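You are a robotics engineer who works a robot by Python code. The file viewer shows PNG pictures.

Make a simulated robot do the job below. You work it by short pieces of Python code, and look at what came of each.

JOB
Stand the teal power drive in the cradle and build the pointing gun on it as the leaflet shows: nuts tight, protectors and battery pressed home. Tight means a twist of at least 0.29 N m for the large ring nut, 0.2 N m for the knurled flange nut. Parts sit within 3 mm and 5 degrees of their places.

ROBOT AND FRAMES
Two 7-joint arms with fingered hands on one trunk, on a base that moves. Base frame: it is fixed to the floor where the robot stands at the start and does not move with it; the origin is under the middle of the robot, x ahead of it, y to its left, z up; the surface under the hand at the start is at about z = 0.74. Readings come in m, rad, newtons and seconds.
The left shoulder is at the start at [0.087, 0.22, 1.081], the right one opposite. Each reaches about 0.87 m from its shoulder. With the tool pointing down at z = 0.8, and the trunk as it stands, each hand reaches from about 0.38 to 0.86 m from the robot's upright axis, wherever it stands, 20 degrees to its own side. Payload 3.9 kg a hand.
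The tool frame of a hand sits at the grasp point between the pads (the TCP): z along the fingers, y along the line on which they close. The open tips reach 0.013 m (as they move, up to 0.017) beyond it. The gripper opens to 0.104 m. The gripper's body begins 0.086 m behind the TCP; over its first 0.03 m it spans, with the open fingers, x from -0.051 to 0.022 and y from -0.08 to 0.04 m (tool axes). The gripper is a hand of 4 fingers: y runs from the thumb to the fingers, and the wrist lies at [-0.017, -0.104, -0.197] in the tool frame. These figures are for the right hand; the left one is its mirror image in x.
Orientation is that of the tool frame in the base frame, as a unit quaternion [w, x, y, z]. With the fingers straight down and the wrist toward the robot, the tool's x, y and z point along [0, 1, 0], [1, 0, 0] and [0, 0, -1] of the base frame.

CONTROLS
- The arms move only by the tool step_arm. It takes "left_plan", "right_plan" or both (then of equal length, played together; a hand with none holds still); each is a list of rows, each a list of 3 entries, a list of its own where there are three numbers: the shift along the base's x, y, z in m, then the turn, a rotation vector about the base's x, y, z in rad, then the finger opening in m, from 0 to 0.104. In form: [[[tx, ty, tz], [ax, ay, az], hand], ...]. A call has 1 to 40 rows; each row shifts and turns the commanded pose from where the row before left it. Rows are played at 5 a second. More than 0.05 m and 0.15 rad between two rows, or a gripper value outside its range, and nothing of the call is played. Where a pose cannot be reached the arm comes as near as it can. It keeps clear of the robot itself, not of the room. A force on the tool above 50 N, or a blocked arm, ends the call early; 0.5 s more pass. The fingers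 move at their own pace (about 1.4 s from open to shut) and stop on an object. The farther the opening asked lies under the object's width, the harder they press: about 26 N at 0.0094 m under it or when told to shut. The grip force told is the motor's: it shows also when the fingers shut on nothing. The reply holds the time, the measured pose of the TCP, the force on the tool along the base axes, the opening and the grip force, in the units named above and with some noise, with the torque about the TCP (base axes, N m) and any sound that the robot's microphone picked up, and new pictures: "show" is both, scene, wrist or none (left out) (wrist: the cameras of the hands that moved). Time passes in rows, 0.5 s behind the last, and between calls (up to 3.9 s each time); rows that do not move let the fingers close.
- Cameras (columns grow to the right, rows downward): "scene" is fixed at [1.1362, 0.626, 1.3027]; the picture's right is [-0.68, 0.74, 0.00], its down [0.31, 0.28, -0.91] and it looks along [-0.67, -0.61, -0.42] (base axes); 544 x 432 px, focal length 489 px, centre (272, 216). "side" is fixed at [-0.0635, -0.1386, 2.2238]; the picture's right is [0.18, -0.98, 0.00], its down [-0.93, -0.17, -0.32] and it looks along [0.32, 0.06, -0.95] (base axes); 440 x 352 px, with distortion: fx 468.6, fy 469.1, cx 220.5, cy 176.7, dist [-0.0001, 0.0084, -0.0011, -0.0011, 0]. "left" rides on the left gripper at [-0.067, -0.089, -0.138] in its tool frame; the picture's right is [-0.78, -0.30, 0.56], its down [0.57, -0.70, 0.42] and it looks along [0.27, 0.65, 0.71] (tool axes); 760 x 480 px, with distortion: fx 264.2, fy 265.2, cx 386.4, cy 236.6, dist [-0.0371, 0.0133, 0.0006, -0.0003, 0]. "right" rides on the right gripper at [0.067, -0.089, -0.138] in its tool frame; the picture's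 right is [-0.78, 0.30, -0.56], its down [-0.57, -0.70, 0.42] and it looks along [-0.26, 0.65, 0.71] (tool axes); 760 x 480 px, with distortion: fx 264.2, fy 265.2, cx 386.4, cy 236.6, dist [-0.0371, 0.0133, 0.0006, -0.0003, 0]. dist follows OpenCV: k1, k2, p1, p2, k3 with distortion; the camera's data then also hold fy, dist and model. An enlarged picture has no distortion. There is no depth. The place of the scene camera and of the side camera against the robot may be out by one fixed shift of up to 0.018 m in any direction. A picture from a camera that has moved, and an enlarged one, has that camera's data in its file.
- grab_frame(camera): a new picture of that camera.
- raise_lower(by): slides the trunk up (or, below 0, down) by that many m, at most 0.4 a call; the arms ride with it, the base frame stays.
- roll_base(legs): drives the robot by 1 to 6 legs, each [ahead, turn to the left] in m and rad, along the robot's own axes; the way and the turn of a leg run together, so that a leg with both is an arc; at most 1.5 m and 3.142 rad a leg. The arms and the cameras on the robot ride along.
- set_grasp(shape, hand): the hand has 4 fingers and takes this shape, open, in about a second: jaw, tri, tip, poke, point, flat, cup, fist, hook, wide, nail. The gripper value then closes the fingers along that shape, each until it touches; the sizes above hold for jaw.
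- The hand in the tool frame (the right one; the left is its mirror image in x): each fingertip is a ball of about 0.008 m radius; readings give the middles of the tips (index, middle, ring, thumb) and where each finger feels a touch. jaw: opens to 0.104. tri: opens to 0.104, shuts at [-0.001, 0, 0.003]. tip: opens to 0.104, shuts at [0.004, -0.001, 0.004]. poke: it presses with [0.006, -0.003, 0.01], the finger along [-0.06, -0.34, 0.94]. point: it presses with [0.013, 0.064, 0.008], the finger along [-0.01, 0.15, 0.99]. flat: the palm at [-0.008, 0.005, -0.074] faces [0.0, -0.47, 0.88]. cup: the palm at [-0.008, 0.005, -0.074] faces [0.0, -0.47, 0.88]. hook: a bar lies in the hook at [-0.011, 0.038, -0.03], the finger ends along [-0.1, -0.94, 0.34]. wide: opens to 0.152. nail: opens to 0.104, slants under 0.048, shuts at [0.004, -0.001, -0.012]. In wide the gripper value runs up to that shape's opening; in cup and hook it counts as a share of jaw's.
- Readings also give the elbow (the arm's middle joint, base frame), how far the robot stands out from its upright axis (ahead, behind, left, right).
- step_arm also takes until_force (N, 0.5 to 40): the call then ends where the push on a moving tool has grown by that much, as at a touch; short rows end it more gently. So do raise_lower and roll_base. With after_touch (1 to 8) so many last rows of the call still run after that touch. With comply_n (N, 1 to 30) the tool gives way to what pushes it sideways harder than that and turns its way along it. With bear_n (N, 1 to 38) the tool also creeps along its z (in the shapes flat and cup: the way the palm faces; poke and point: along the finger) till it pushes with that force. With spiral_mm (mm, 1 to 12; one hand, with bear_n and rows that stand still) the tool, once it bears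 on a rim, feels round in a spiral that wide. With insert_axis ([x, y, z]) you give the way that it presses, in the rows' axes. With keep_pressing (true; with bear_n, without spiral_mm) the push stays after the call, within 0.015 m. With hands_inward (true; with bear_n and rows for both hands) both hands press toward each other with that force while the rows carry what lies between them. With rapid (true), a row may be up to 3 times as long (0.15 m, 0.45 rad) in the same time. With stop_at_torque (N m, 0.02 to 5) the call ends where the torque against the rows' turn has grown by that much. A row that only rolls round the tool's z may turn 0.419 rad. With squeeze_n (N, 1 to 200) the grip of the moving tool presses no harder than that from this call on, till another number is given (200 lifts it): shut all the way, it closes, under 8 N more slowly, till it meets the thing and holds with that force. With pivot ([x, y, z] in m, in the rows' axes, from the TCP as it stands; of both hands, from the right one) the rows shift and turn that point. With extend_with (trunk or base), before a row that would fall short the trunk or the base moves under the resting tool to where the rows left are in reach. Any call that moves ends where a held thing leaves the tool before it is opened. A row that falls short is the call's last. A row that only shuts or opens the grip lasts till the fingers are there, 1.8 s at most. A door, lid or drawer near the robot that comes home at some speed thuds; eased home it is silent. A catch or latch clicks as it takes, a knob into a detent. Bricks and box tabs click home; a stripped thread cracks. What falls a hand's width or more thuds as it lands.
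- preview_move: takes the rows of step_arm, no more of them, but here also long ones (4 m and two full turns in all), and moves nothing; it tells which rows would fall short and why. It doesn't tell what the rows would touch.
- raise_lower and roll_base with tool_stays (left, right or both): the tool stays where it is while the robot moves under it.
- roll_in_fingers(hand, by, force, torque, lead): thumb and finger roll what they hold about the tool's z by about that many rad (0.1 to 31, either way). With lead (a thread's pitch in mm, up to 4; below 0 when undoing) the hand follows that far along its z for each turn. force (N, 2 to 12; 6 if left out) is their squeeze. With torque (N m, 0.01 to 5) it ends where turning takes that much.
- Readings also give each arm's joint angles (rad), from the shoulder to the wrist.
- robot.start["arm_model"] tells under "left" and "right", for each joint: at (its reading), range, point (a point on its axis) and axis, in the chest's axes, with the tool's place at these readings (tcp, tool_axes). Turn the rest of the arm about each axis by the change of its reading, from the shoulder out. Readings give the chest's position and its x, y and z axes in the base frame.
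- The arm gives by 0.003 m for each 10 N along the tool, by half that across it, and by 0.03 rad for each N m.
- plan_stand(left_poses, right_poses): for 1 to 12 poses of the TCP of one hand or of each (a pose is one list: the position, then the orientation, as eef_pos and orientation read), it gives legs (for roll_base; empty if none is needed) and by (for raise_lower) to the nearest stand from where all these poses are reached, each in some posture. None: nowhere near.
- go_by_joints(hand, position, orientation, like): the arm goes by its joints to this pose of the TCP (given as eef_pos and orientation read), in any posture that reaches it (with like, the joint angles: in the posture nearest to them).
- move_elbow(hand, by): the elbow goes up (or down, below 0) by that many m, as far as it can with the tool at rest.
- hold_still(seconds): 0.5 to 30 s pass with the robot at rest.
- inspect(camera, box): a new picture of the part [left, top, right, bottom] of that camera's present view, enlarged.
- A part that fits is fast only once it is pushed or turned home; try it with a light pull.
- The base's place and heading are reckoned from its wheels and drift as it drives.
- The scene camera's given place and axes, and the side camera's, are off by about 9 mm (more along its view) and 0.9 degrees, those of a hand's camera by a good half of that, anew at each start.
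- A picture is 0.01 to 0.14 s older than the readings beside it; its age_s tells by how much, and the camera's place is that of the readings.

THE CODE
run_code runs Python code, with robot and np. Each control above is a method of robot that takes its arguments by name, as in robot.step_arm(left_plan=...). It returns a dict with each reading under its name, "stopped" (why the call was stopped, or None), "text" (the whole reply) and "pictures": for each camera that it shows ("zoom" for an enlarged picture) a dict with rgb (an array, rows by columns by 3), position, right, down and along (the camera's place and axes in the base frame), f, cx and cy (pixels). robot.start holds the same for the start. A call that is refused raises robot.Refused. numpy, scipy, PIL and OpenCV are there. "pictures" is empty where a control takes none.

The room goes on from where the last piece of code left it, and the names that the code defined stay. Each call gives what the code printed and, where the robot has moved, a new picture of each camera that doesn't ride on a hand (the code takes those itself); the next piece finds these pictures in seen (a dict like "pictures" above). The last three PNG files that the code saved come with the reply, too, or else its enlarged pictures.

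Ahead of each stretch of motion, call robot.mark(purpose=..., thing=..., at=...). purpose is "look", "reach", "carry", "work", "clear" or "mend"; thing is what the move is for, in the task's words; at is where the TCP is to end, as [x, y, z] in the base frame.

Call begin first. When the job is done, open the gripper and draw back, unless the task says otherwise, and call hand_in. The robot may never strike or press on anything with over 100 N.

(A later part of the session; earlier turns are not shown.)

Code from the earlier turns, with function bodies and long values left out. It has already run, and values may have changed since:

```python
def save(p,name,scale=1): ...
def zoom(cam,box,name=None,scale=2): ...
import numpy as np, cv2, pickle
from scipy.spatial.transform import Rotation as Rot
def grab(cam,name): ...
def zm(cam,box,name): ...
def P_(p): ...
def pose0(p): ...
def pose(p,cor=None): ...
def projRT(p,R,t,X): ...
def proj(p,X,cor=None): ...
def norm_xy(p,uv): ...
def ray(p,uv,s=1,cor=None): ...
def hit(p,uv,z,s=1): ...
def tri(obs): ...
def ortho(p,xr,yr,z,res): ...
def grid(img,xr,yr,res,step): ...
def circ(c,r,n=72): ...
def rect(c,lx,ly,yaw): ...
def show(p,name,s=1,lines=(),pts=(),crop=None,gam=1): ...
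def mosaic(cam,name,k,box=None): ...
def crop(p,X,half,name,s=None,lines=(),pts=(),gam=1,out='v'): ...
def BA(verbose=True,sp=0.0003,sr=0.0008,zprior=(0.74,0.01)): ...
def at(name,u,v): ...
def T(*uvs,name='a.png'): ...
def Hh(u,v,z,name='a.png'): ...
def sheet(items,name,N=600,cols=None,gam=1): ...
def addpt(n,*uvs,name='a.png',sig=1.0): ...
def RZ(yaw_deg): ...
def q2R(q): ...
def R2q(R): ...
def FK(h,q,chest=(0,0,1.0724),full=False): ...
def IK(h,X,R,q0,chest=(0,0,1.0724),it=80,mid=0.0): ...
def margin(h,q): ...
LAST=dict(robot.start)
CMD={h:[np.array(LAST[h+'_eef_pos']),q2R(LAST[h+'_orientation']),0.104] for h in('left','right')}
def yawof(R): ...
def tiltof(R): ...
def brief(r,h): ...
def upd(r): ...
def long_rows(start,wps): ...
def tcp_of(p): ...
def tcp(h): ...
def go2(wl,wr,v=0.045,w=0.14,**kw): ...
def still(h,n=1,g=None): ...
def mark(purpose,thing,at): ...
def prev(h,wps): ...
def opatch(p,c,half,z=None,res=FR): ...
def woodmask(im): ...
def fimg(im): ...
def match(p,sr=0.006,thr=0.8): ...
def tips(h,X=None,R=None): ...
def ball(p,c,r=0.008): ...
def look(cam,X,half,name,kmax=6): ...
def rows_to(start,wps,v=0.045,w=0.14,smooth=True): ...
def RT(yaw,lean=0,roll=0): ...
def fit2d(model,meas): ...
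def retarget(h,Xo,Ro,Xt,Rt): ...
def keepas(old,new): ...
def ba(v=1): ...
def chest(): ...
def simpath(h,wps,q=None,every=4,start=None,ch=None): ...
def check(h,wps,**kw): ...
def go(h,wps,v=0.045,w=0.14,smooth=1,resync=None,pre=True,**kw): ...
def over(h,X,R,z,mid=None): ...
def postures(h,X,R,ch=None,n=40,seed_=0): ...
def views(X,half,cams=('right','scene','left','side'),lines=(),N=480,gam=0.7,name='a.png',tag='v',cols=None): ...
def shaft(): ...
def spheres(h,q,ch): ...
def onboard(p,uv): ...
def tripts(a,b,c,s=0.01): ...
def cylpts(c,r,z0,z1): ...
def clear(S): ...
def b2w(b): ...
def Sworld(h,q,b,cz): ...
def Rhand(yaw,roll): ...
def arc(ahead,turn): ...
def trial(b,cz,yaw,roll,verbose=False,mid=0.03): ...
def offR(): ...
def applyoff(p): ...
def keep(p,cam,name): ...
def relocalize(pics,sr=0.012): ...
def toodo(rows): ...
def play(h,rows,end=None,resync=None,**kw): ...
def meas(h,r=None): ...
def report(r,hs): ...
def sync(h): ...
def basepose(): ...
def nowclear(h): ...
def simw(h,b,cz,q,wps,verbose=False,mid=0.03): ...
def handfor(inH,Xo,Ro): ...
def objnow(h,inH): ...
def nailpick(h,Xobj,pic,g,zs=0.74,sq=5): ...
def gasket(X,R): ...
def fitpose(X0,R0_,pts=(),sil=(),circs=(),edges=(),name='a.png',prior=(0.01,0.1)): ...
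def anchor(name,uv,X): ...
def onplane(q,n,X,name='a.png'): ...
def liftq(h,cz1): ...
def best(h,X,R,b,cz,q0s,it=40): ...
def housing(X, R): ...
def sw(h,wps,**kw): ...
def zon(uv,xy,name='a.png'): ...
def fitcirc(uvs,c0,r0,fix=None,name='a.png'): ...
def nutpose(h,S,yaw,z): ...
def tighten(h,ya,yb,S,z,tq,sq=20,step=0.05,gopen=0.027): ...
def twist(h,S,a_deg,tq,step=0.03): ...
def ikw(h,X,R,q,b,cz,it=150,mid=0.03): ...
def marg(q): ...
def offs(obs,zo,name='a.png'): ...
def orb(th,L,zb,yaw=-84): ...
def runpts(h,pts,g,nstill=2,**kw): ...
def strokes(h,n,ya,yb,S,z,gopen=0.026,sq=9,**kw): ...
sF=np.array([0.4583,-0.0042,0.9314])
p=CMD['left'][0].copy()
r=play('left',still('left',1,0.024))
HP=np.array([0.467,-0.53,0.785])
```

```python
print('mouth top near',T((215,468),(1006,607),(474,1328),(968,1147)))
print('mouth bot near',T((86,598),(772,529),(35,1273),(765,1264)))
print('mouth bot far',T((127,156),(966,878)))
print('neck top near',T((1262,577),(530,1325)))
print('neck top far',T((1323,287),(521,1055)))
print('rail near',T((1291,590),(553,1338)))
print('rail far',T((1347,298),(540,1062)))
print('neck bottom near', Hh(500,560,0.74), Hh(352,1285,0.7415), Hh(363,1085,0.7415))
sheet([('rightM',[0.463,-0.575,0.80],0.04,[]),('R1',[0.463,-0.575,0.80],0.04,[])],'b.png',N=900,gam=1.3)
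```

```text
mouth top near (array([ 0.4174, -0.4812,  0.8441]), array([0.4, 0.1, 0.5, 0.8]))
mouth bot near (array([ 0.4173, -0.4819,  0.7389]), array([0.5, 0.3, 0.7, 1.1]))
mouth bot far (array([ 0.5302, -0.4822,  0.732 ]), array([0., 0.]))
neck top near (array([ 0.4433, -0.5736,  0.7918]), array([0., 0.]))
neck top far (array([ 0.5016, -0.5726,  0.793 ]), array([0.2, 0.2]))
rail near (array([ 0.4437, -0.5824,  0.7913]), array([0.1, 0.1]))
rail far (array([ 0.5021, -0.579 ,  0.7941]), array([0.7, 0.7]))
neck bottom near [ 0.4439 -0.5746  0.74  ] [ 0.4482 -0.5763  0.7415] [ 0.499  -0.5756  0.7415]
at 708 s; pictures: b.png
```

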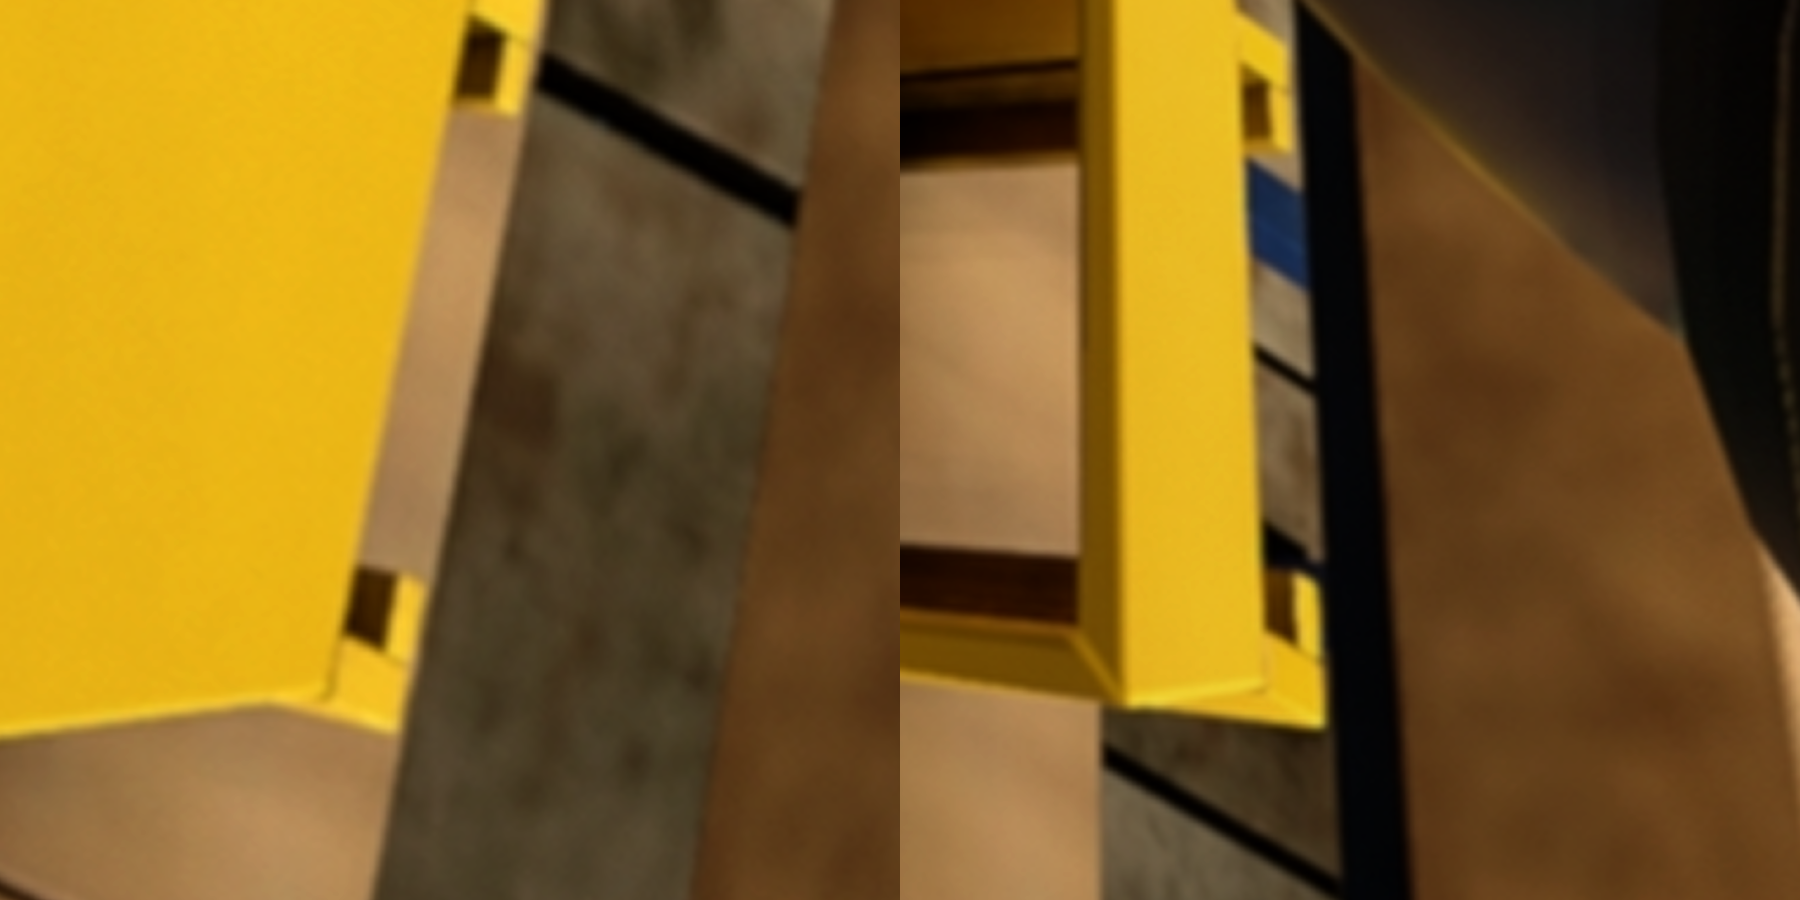

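```python
for n,uv in dict(near_out_front=(330,700),near_out_back=(400,735),near_slot_wall_front=(343,635),near_slot_wall_back=(385,655),near_lip_tip_front=(400,572),near_lip_tip_back=(425,582),far_slot_wall_front=(470,12),far_slot_wall_back=(505,32),far_lip_front=(497,100),far_lip_back=(517,118)).items():
    print(n,Hh(*uv,0.792,'b.png'))
print(Hh(555,25,0.844) if False else '', hit('hr',proj('hr',[[0.526,-0.481,0.844]])[0],0.844))
AXn=np.array([0.402,-0.0045,0.97])
it=[]
for c in ('scene','side'):
    look(c,AXn+[0,0.025,0],0.06,'p'+c); it.append(('p'+c,AXn+[0,0.025,0],0.055,[]))
sheet(it,'a.png',N=900,gam=0.8)
```

```text
near_out_front [ 0.4433 -0.5739  0.792 ]
near_out_back [ 0.4433 -0.5821  0.792 ]
near_slot_wall_front [ 0.448  -0.5739  0.792 ]
near_slot_wall_back [ 0.4481 -0.5788  0.792 ]
near_lip_tip_front [ 0.4542 -0.5786  0.792 ]
near_lip_tip_back [ 0.4543 -0.5815  0.792 ]
far_slot_wall_front [ 0.4973 -0.5735  0.792 ]
far_slot_wall_back [ 0.4973 -0.578   0.792 ]
far_lip_front [ 0.4917 -0.5787  0.792 ]
far_lip_back [ 0.4912 -0.5814  0.792 ]
 [ 0.526 -0.481  0.844]
at 708 s; pictures: a.png
```

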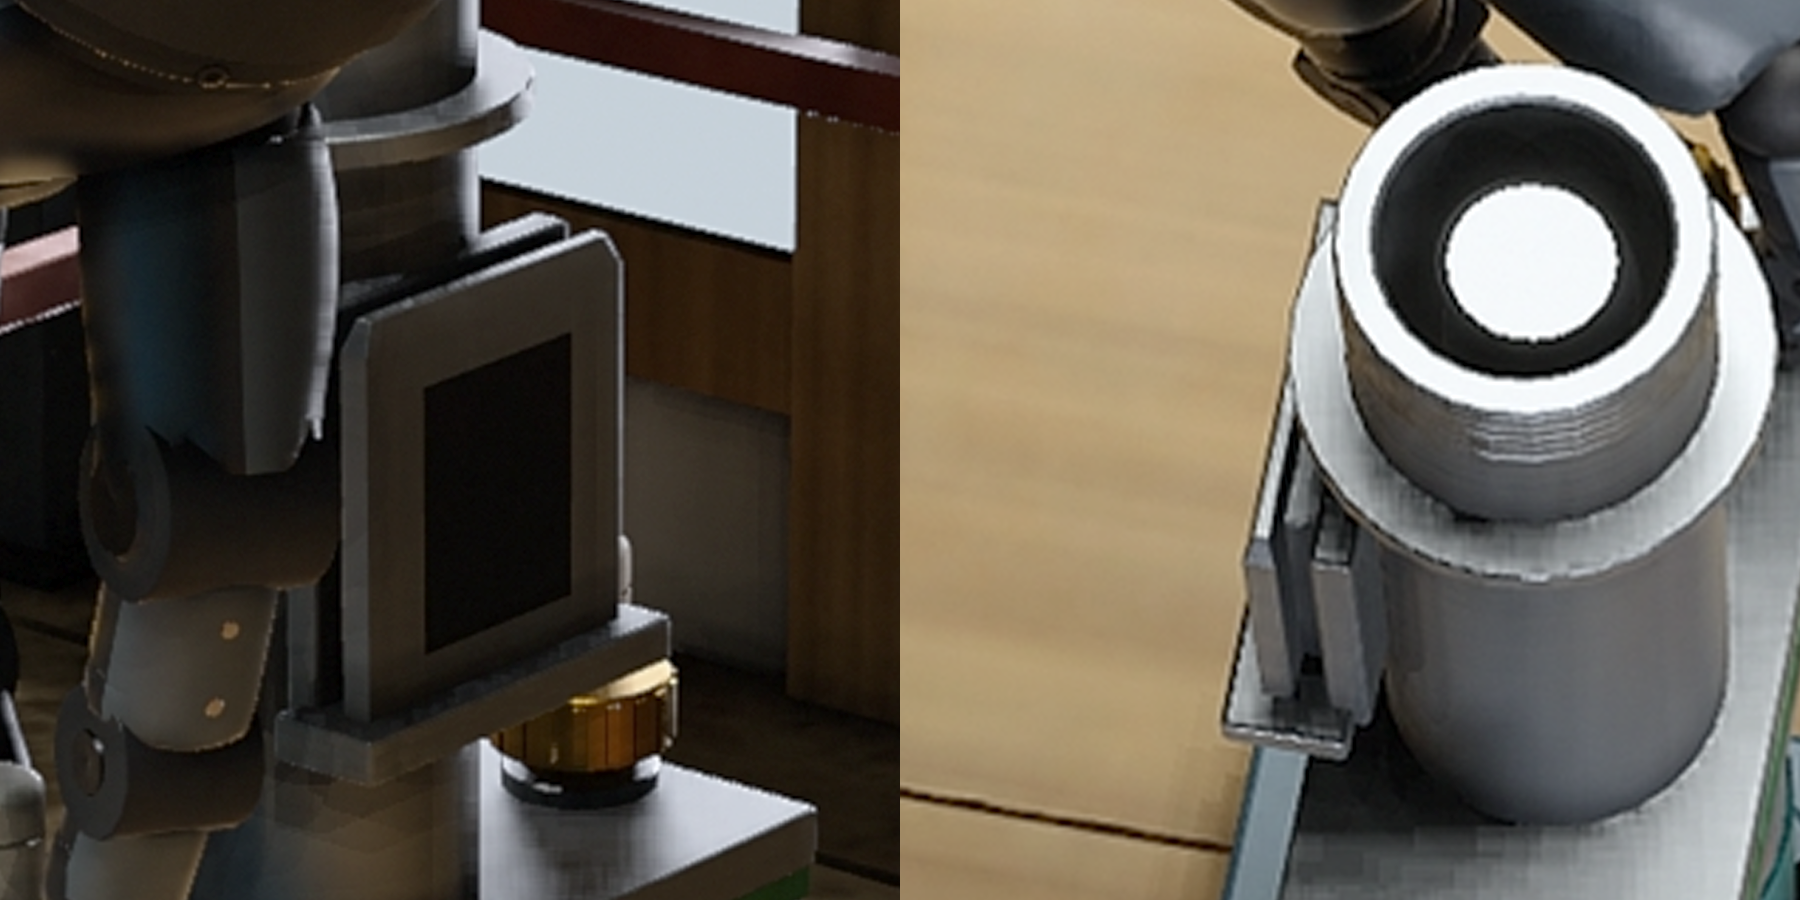

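```python
sync('left'); p=CMD['left'][0].copy()
w=[([p[0]+0.001,p[1],0.958],None,0.03,0.014),([0.49,0.02,0.975],RZ(-98),0.04,0.03),([0.50,0.16,1.0],RZ(-95),0.06),([0.49,0.27,1.0],RZ(-95),0.07)]
print(sw('left',w),check('left',w))
mark('clear','protector',[0.49,0.27,1.0])
r=go('left',w); print(r.get('heard'))
PT=np.array([0.402,0.024,0.968])
views(PT,0.05,cams=('scene','left','side'),N=660,gam=0.7,tag='p')
```

```text
(0.0, array([ 0.9 ,  1.56, -0.69,  1.49,  2.25, -1.48, -1.15]), {'board': 0.189, 'housing': 9.0, 'stator': 0.188, 'drive': 0.02, 'rotor': 0.004, 'table': 0.216}) True
left t 710.8 pos [0.4901 0.2705 0.9938] yaw -94.9 tilt [-0.1 -0.1] -cmd [ 0.1  0.5 -6.2] F [-0.7, 0.1, -0.8] T [-0.01, 0.02, 0.01] open 0.0678 grip 0.1 q [ 1.13  1.61 -1.01  1.48  2.35 -1.41 -1.21]
None
at 711 s; pictures: scene, side, a.png
```

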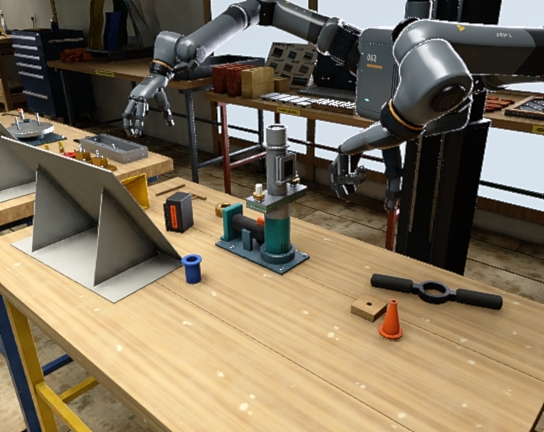

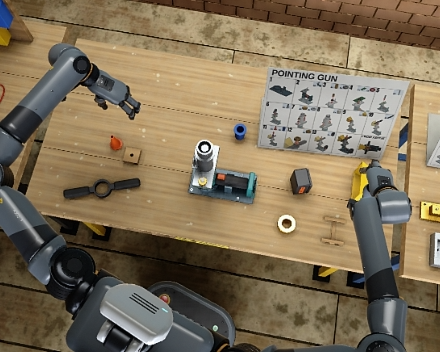

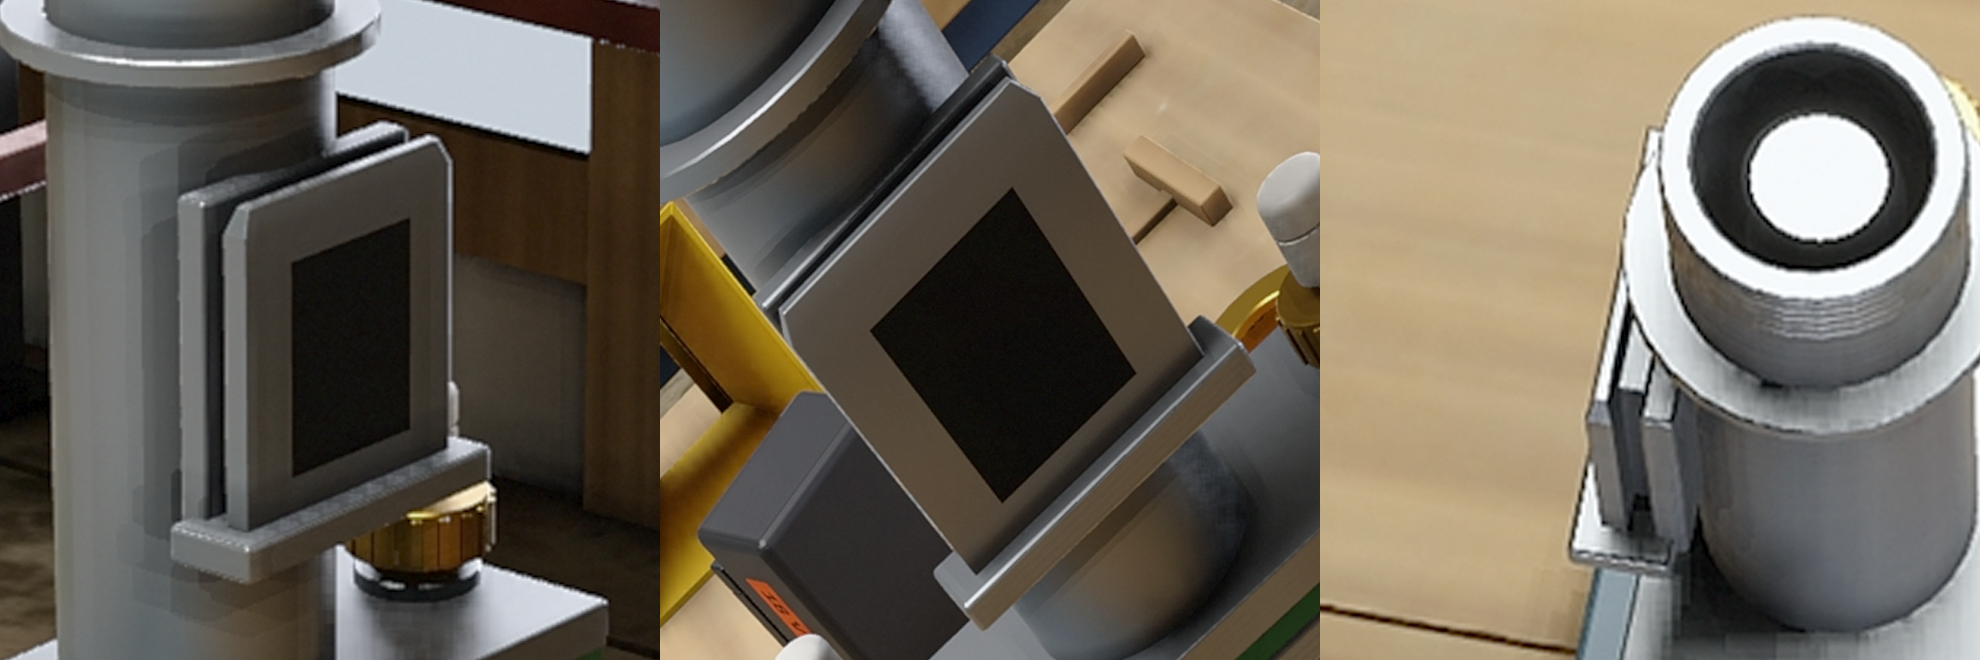

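```python
sync('left')
pp=dict(win_tf=((292,262),(870,331)),win_tn=((410,217),(1013,187)),win_bf=((293,477),(1002,503)),win_bn=((410,428),(1136,376)),
 bot_f=((247,530),(978,575)),bot_n=((448,447),(1203,357),(1603,525)),ch_f=((247,230),(786,342)),ch_n=((451,163),(1040,98),(1590,422)),top_f=((250,207),(786,318)),top_n=((440,141),(1012,84),(1592,402)))
PP={}
for k,v in pp.items():
    PP[k],e=T(*v); print(k,PP[k],e)
print('back face',Hh(228,524,0.9405),Hh(1625,527,0.9405),' inner plate front',Hh(207,518,0.9405),Hh(1650,533,0.9405))
print('barrel',fitcirc([(1660,170),(1690,70),(1810,16),(1930,65),(1968,170),(1925,260),(1815,296),(1705,260)],[0.402,-0.004,1.048],0.022,{'z':1.048}))
```

```text
win_tf [0.4163 0.0289 0.9832] [0.3 0.3]
win_tn [0.3882 0.0284 0.983 ] [0.3 0.3]
win_bf [0.4163 0.0289 0.9493] [0.3 0.3]
win_bn [0.3887 0.0289 0.9493] [0.4 0.4]
bot_f [0.4261 0.0282 0.9431] [0.6 0.6]
bot_n [0.3785 0.0279 0.9431] [0.4 0.4 0.1]
ch_f [0.4267 0.0291 0.9908] [0.3 0.3]
ch_n [0.3782 0.0276 0.9889] [0.5 0.4 0.3]
top_f [0.4245 0.028  0.9931] [0.7 0.7]
top_n [0.3802 0.0273 0.9928] [0.4 0.4 0.2]
back face [0.4197 0.0185 0.9405] [0.3797 0.0247 0.9405]  inner plate front [0.4197 0.0144 0.9405] [0.3794 0.0207 0.9405]
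barrel (array([ 0.4027, -0.0035,  1.048 ,  0.022 ]), np.float64(0.0006253486771242989))
at 711 s; pictures: none, as the robot has not moved
```

```python
R=RZ(0); Xg=np.array([0.4724,-0.5317,0.785])
sync('right')
w=[([0.455,-0.522,0.915],R,0.104),([Xg[0],Xg[1],0.865],R,0.104,0.025)]
Xf=np.array([0.4024,0.0283+0.042+0.0005,0.943+0.045])
w2=w+[(Xg,R,0.104),(Xg+[0,0,0.12],R,0.0),([0.40,-0.3,1.06],R,0.0),([0.39,-0.1,1.125],R,0.0),([0.40,0.075,1.125],R,0.0),(Xf,R,0.0)]
print(sw('right',w),sw('right',w2),check('right',w2))
```

```text
(0.0, array([ 1.31,  0.99, -1.45,  0.94,  1.83, -0.72, -0.16]), {'board': 0.125, 'housing': 9.0, 'stator': 0.42, 'drive': 0.395, 'rotor': 0.375, 'table': 0.135}) (0.0, array([ 1.81,  0.44, -1.5 ,  1.77,  1.14, -1.24,  1.54]), {'board': 0.085, 'housing': 9.0, 'stator': 0.27, 'drive': 0.068, 'rotor': 0.002, 'table': 0.055}) True
at 711 s; pictures: scene, side
```

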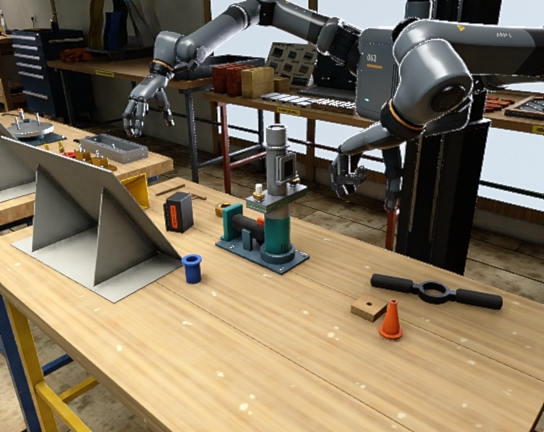

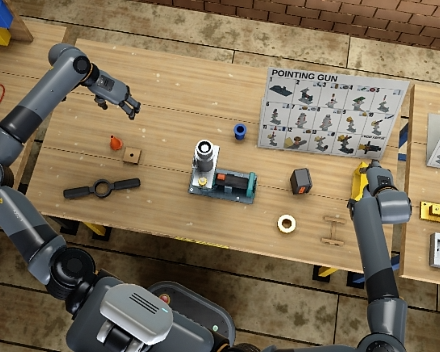

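```python
Xg=np.array([0.4724,-0.5277,0.787])
mark('reach','hopper',Xg)
upd(robot.set_grasp(shape='jaw',hand='right')); CMD['right'][2]=0.104
w=[([0.455,-0.52,0.915],R,0.104),([Xg[0],Xg[1],0.86],R,0.104,0.025)]
r=go('right',w)
def hopper(X,Rr):
    """X: middle of the bottom edge in the neck plane"""
    m=np.array([[-0.0545,0.0925,0],[0.0545,0.0925,0],[0.0545,0.0925,0.1045],[-0.0545,0.0925,0.1045]]); n=np.array([[-0.029,0,0],[0.029,0,0],[0.029,0,0.052],[-0.029,0,0.052]])
    L=[np.vstack([m,m[:1]]),np.vstack([n,n[:1]])]+[np.array([m[i],n[i]]) for i in range(4)]
    for s in (-1,1):
        for z in (0,0.052):
            L.append(np.array([[0.029*s,0,z],[0.029*s,-0.008,z],[0.0185*s,-0.008,z],[0.0185*s,-0.005,z],[0.0246*s,-0.005,z],[0.0246*s,0,z]]))
        L.append(np.array([[0.029*s,-0.008,0],[0.029*s,-0.008,0.052]]))
    out=[]
    for l in L:
        d=np.vstack([np.linspace(l[i],l[i+1],6) for i in range(len(l)-1)]); out.append(X+Rr.apply(d))
    return out
H0=np.array([0.4724,-0.5737,0.74]); I3=Rot.identity()
views(HP,0.085,cams=('right','scene'),lines=hopper(H0,I3),N=850,gam=1.1)
```

```text
right t 713.6 pos [ 0.4708 -0.527   0.8588] yaw 0.1 tilt [-0.2 -0.4] -cmd [-1.6  0.7 -1.2] F [0.2, -0.1, -0.5] T [0.0, 0.01, 0.01] open 0.1025 grip 0.0 q [ 1.45  0.98 -1.74  0.95  2.06 -0.61 -0.2 ]
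at 714 s; pictures: scene, side, a.png
```

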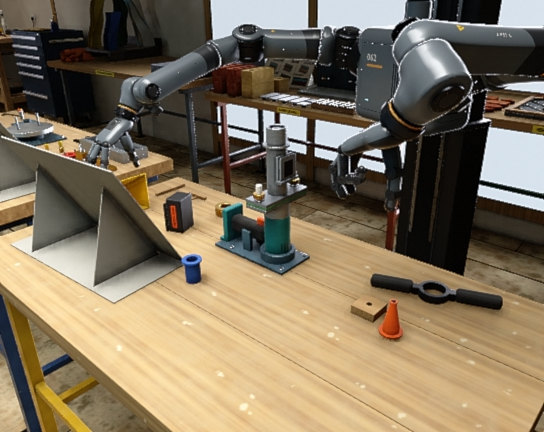

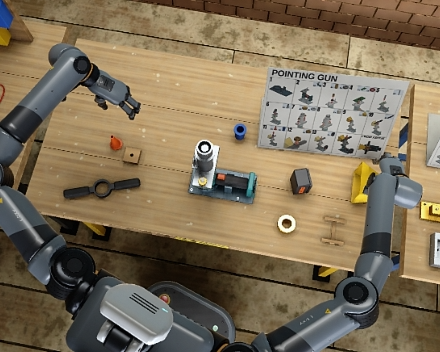

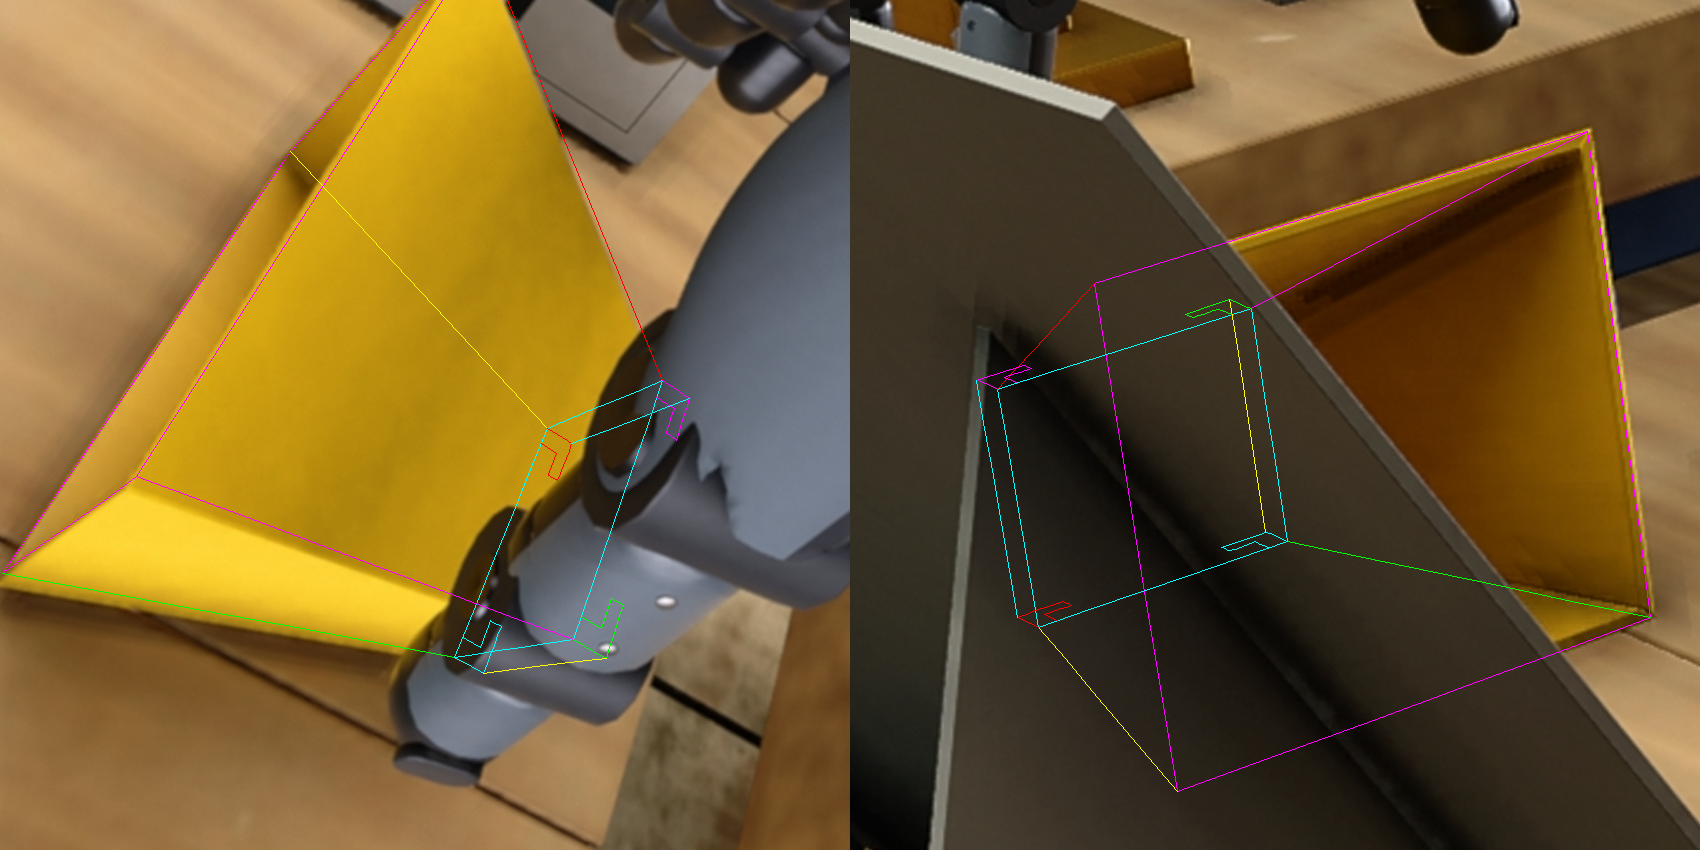

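```python
p=CMD['right'][0].copy()
r=go('right',[([p[0]-0.0003,p[1],0.788],None,0.104,0.012)],smooth=0,pre=False,until_force=4)
if not r['stopped']:
    r=play('right',still('right',3,0.0),squeeze_n=16); print(LAST['right_fingertips'])
views(HP+[0,0.015,0.005],0.1,cams=('right','scene'),lines=hopper(H0,I3),N=850,gam=1.1)
```

```text
right t 717.2 pos [ 0.4702 -0.5281  0.7943] yaw 0.1 tilt [-0.2 -0.2] -cmd [-1.9 -0.4  6.3] F [-0.4, -0.2, 1.1] T [0.03, 0.06, -0.01] open 0.0945 grip 0.1 q [ 1.31  0.86 -1.64  0.78  2.06 -0.58 -0.3 ]
    right_touch: [[0.0153, 0.0408, -0.0305], -, -, [0.0059, -0.0453, -0.0259]] | stopped in row 7 (right hand): the force on the tool changed by as much as was asked
at 718 s; pictures: scene, side, a.png
```

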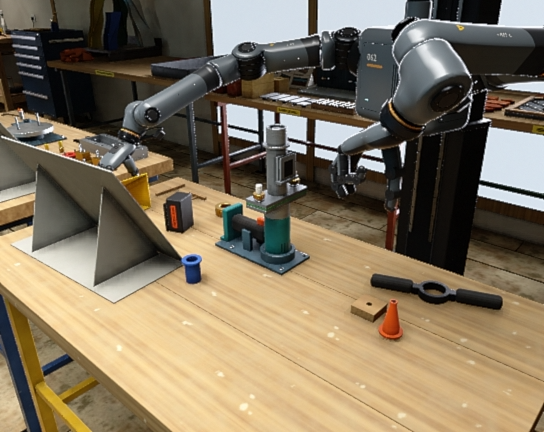

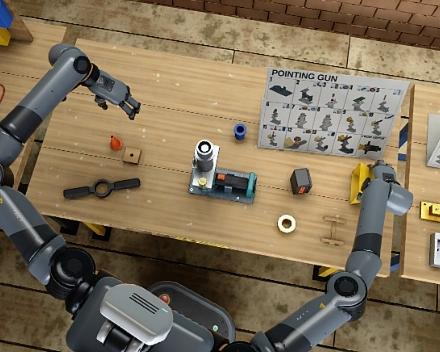

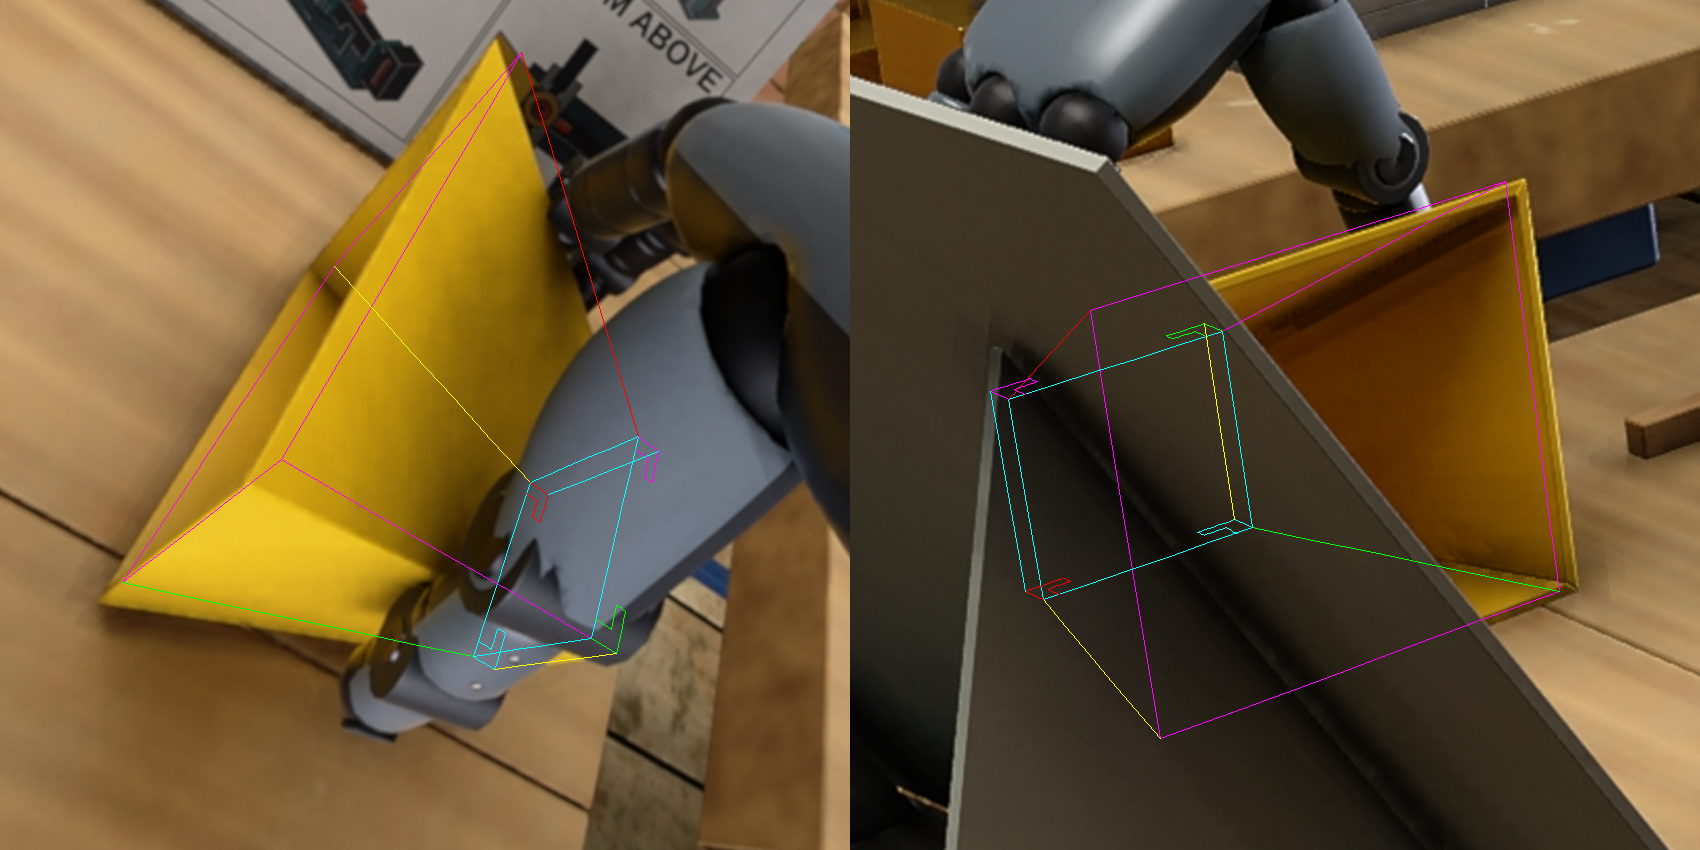

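```python
MTN=[-0.0545,0.0925,0.1045]; MBN=[-0.0545,0.0925,0]; MTF=[0.0545,0.0925,0.1045]; MBF=[0.0545,0.0925,0]
for m,uv in ((MTN,(247,480)),(MBN,(99,603)),(MTF,(499,32)),(MBF,(309,270)),(MTN,(1526,179)),(MBN,(1579,590))):
    P=Hh(*uv,0.74+m[2]); print(P,P-(H0+m))
sync('right'); p=CMD['right'][0].copy()
mark('mend','hopper',[0.469,-0.535,0.805])
r=go('right',[([p[0],p[1]-0.004,0.835],None,0.104,0.015)],smooth=0,pre=False)
upd(robot.set_grasp(shape='tri',hand='right')); CMD['right'][2]=0.104
views(HP+[0,0.015,0.005],0.1,cams=('right','scene'),lines=hopper(H0,I3),N=850,gam=1.1)
```

```text
[ 0.4133 -0.4787  0.8445] [-0.0046  0.0025  0.    ]
[ 0.4122 -0.4793  0.74  ] [-0.0057  0.0019  0.    ]
[ 0.5271 -0.4744  0.8445] [0.0002 0.0068 0.    ]
[ 0.5201 -0.4752  0.74  ] [-0.0068  0.006   0.    ]
[ 0.4136 -0.4795  0.8445] [-0.0043  0.0017  0.    ]
[ 0.4141 -0.4788  0.74  ] [-0.0038  0.0024  0.    ]
right t 721.0 pos [ 0.4716 -0.5315  0.8353] yaw 0.0 tilt [-0.1 -0.4] -cmd [1.  0.5 0.3] F [0.7, 0.2, -0.7] T [0.0, -0.02, 0.01] open 0.1037 grip 0.0 q [ 1.37  0.94 -1.66  0.88  2.02 -0.61 -0.23]
at 722 s; pictures: scene, side, a.png
```

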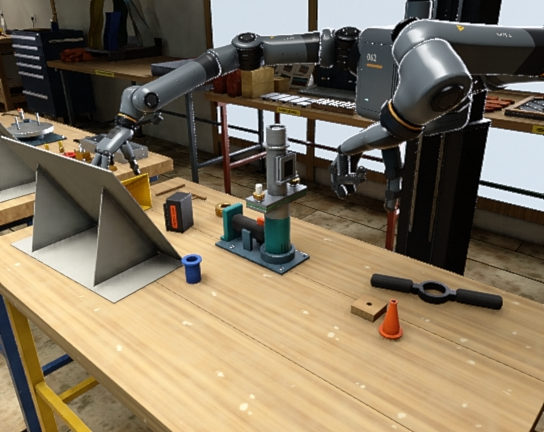

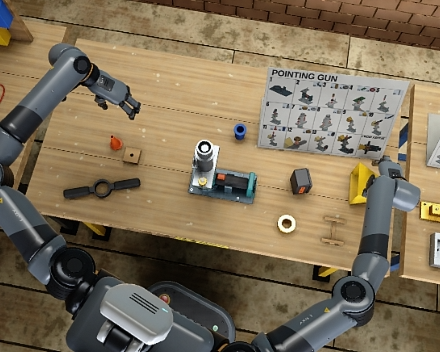

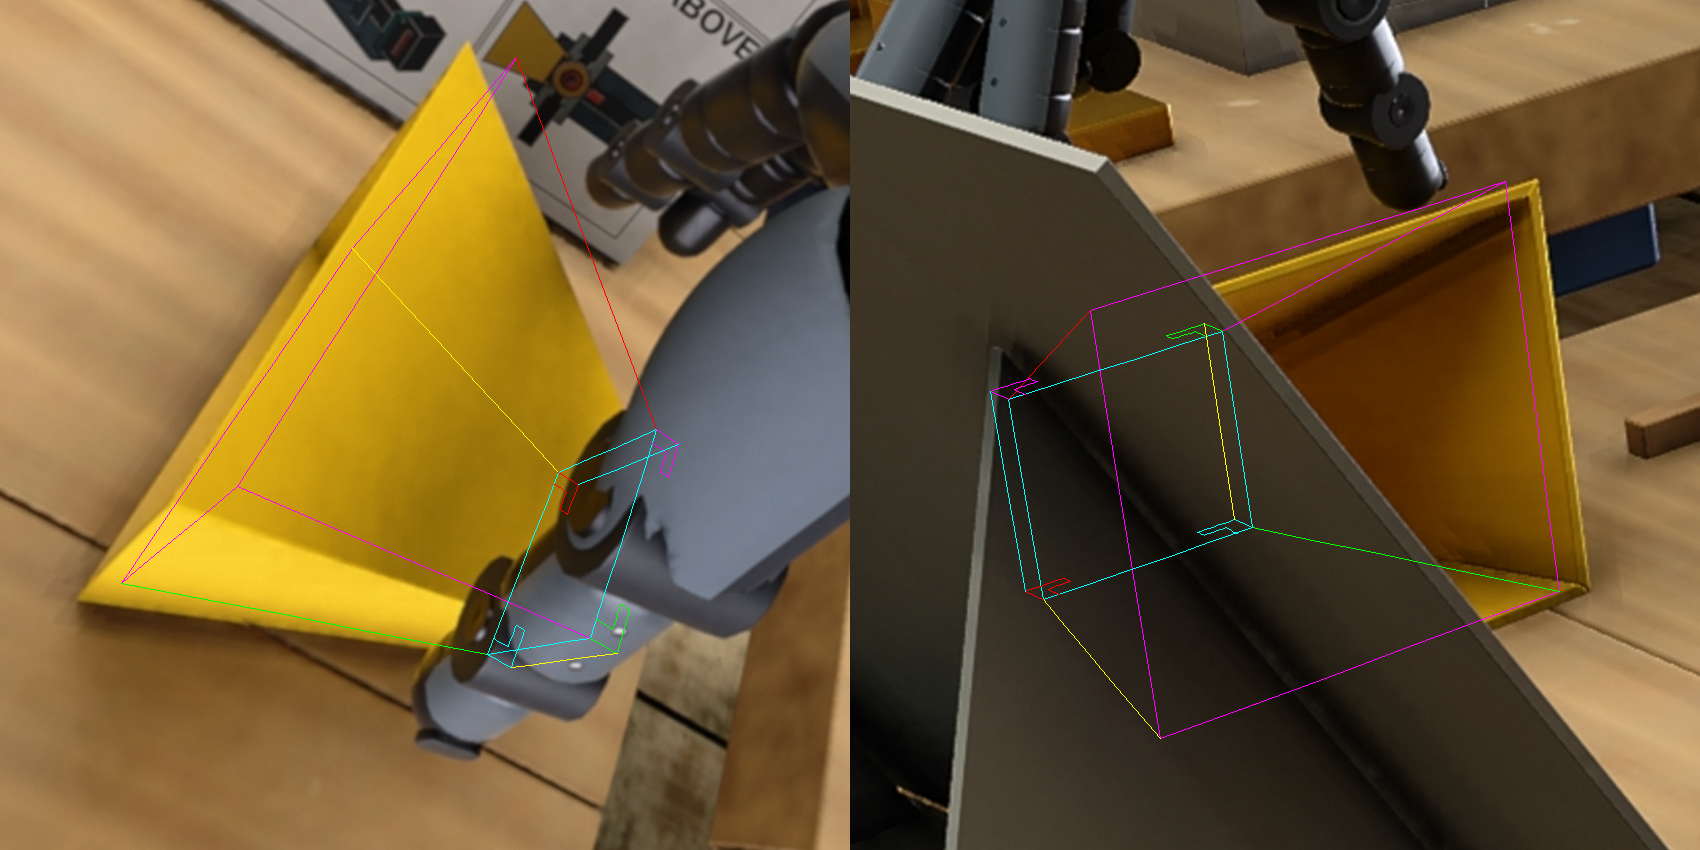

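```python
NTF=[0.029,0,0.052]; NTN=[-0.029,0,0.052]; NBN=[-0.029,0,0]
def dirv(a,b): d=np.array(b)-np.array(a); return d/np.linalg.norm(d)
res=fitpose(H0,I3,pts=[(MTN,(178,505)),(MBN,(78,601)),(MTF,(467,41)),(MBF,(314,250))],edges=[(MTF,dirv(MTF,NTF),(622,410)),(MTN,dirv(MTN,NTN),(462,602)),(MBN,dirv(MBN,NBN),(430,647))])
print(res)
print(Hh(1538,180,0.8445),Hh(1590,590,0.74),Hh(178,505,0.8445),Hh(78,601,0.74),Hh(467,41,0.8445),Hh(314,250,0.74))
```

```text
fit [ 0.4694 -0.5656  0.74  ] tilt xy deg [0.53 0.13] yaw 2.52 err [0.2 0.1 0.9 1.1] [ 0.4  0.3 -0.7]
(array([ 0.4694, -0.5656,  0.74  ]), Rotation.from_matrix(array([[ 0.999 , -0.0439,  0.0093],
                            [ 0.0439,  0.999 ,  0.0023],
                            [-0.0094, -0.0019,  1.    ]])))
[ 0.4122 -0.4767  0.8445] [ 0.4124 -0.4767  0.74  ] [ 0.4119 -0.4756  0.8445] [ 0.411  -0.4755  0.74  ] [ 0.5212 -0.4702  0.8445] [ 0.5189 -0.4718  0.74  ]
at 722 s; pictures: none, as the robot has not moved
```

```python
H0=np.array([0.4694,-0.5656,0.74]); RH=Rot.from_euler('z',2.5,degrees=True)
Xg=H0+RH.apply([0,0.036,0.064]); X,R=tcp_of('vright'); p=CMD['right'][0]+(Xg-X); print(Xg,p)
r=go('right',[([p[0],p[1],0.818],RZ(2.5),0.098,0.01),(p,None,0.096,0.006)],smooth=0,pre=False,until_force=4)
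if not r['stopped']:
    r=play('right',still('right',3,0.0),squeeze_n=12); print(LAST['right_fingertips'])
views(H0+[0,0.055,0.05],0.1,cams=('right','scene'),lines=hopper(H0,RH),N=850,gam=1.1)
```

```text
[ 0.4678 -0.5296  0.804 ] [ 0.4675 -0.5306  0.8045]
right t 726.2 pos [ 0.4689 -0.53    0.8024] yaw 2.4 tilt [0.1 0.1] -cmd [ 1.4  0.7 -2.1] F [0.8, -0.3, -0.4] T [-0.05, 0.03, 0.01] open 0.0941 grip 0.0 q [ 1.29  0.88 -1.57  0.79  2.05 -0.62 -0.36]
right t 727.5 pos [ 0.4692 -0.5298  0.8024] yaw 2.4 tilt [0.2 0.1] -cmd [ 1.7  0.8 -2. ] F [0.0, 0.2, 0.2] T [0.03, -0.01, -0.02] open 0.0842 grip 0.1 q [ 1.29  0.88 -1.57  0.79  2.05 -0.62 -0.36]
    right_mean force: [-0.31, -0.18, 0.1]
[[0.0119, 0.053, 0.0027], [-0.0105, 0.0402, 0.0041], [-0.0305, -0.0075, -0.0536], [0.0004, -0.0558, 0.0019]]
at 728 s; pictures: scene, side, a.png
```

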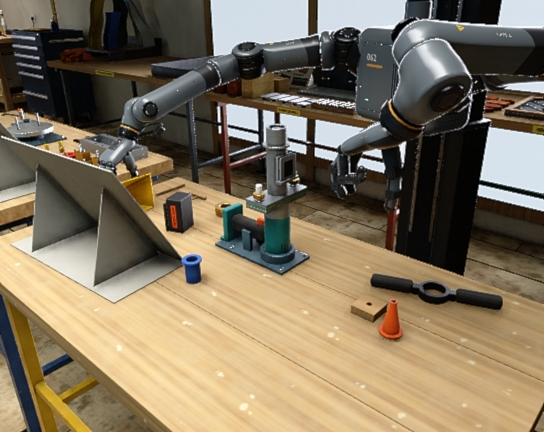

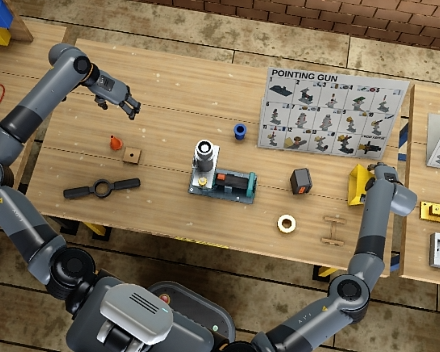

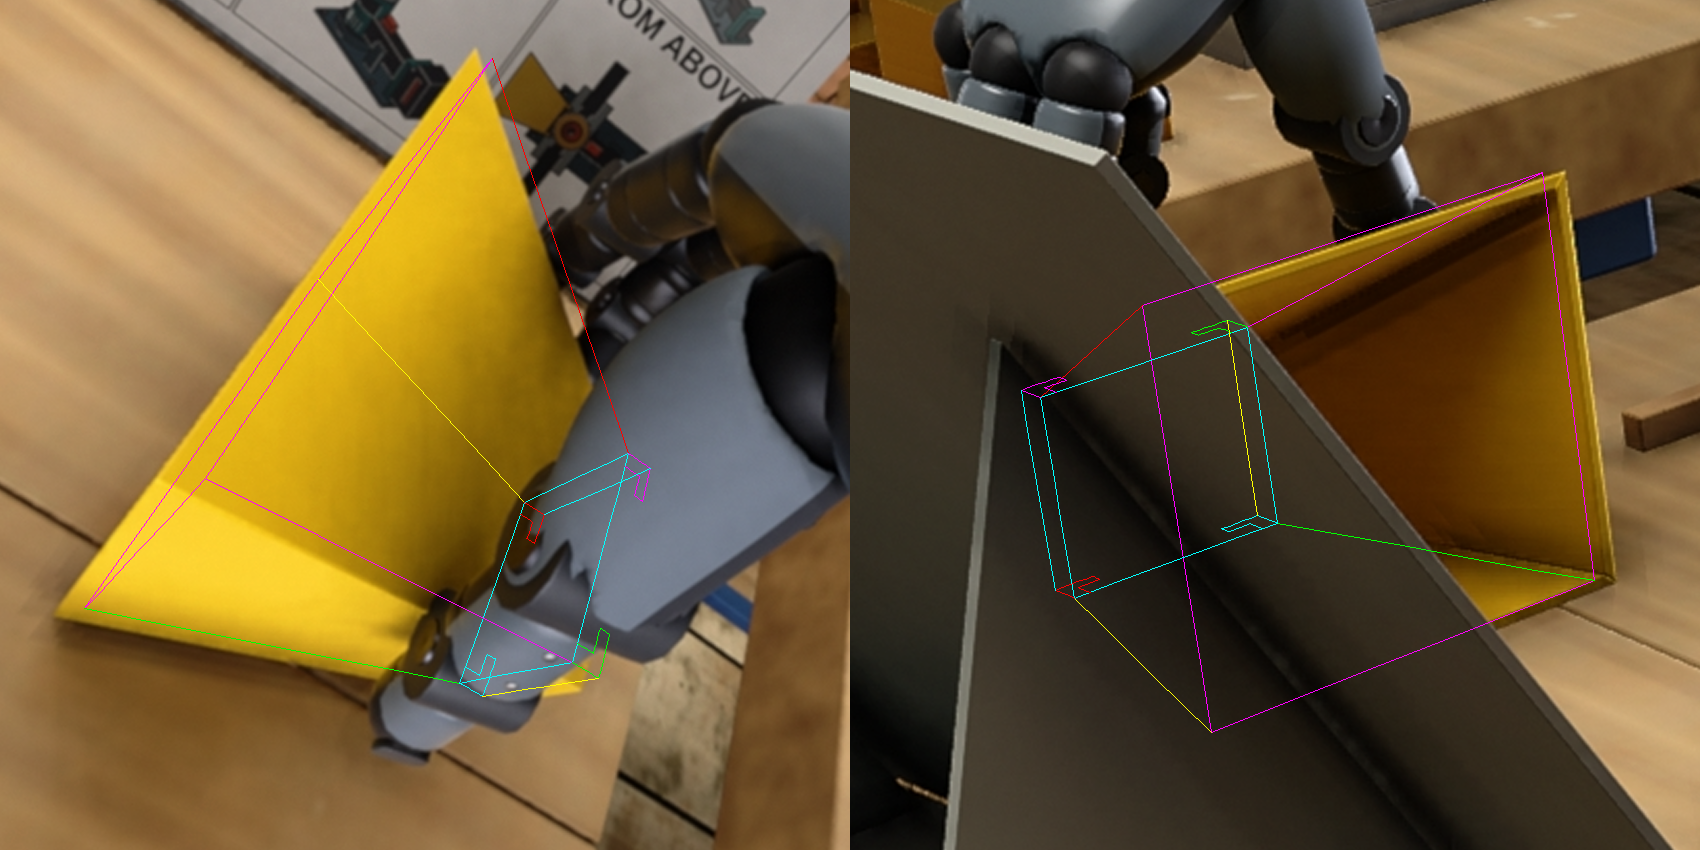

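```python
r=play('right',still('right',4,0.0)); print(LAST['right_fingertips'])
views(H0+[0,0.055,0.05],0.1,cams=('right','scene'),lines=hopper(H0,RH),N=850,gam=1.1)
```

```text
right t 729.0 pos [ 0.4692 -0.5296  0.803 ] yaw 2.4 tilt [0.  0.1] -cmd [ 1.6  1.  -1.4] F [0.6, -0.3, 1.0] T [0.03, 0.07, -0.03] open 0.0815 grip 12.4 q [ 1.29  0.88 -1.57  0.79  2.05 -0.62 -0.36]
    right_mean force: [0.17, -0.08, 0.69] | right_touch: [[0.0142, 0.0391, -0.0148], [-0.01, 0.031, 0.0042], -, [0.0026, -0.042, -0.0073]]
[[0.0114, 0.0454, 0.0057], [-0.0108, 0.0371, 0.0044], [-0.0299, -0.0074, -0.0614], [0.0001, -0.0496, 0.0039]]
at 729 s; pictures: scene, side, a.png
```

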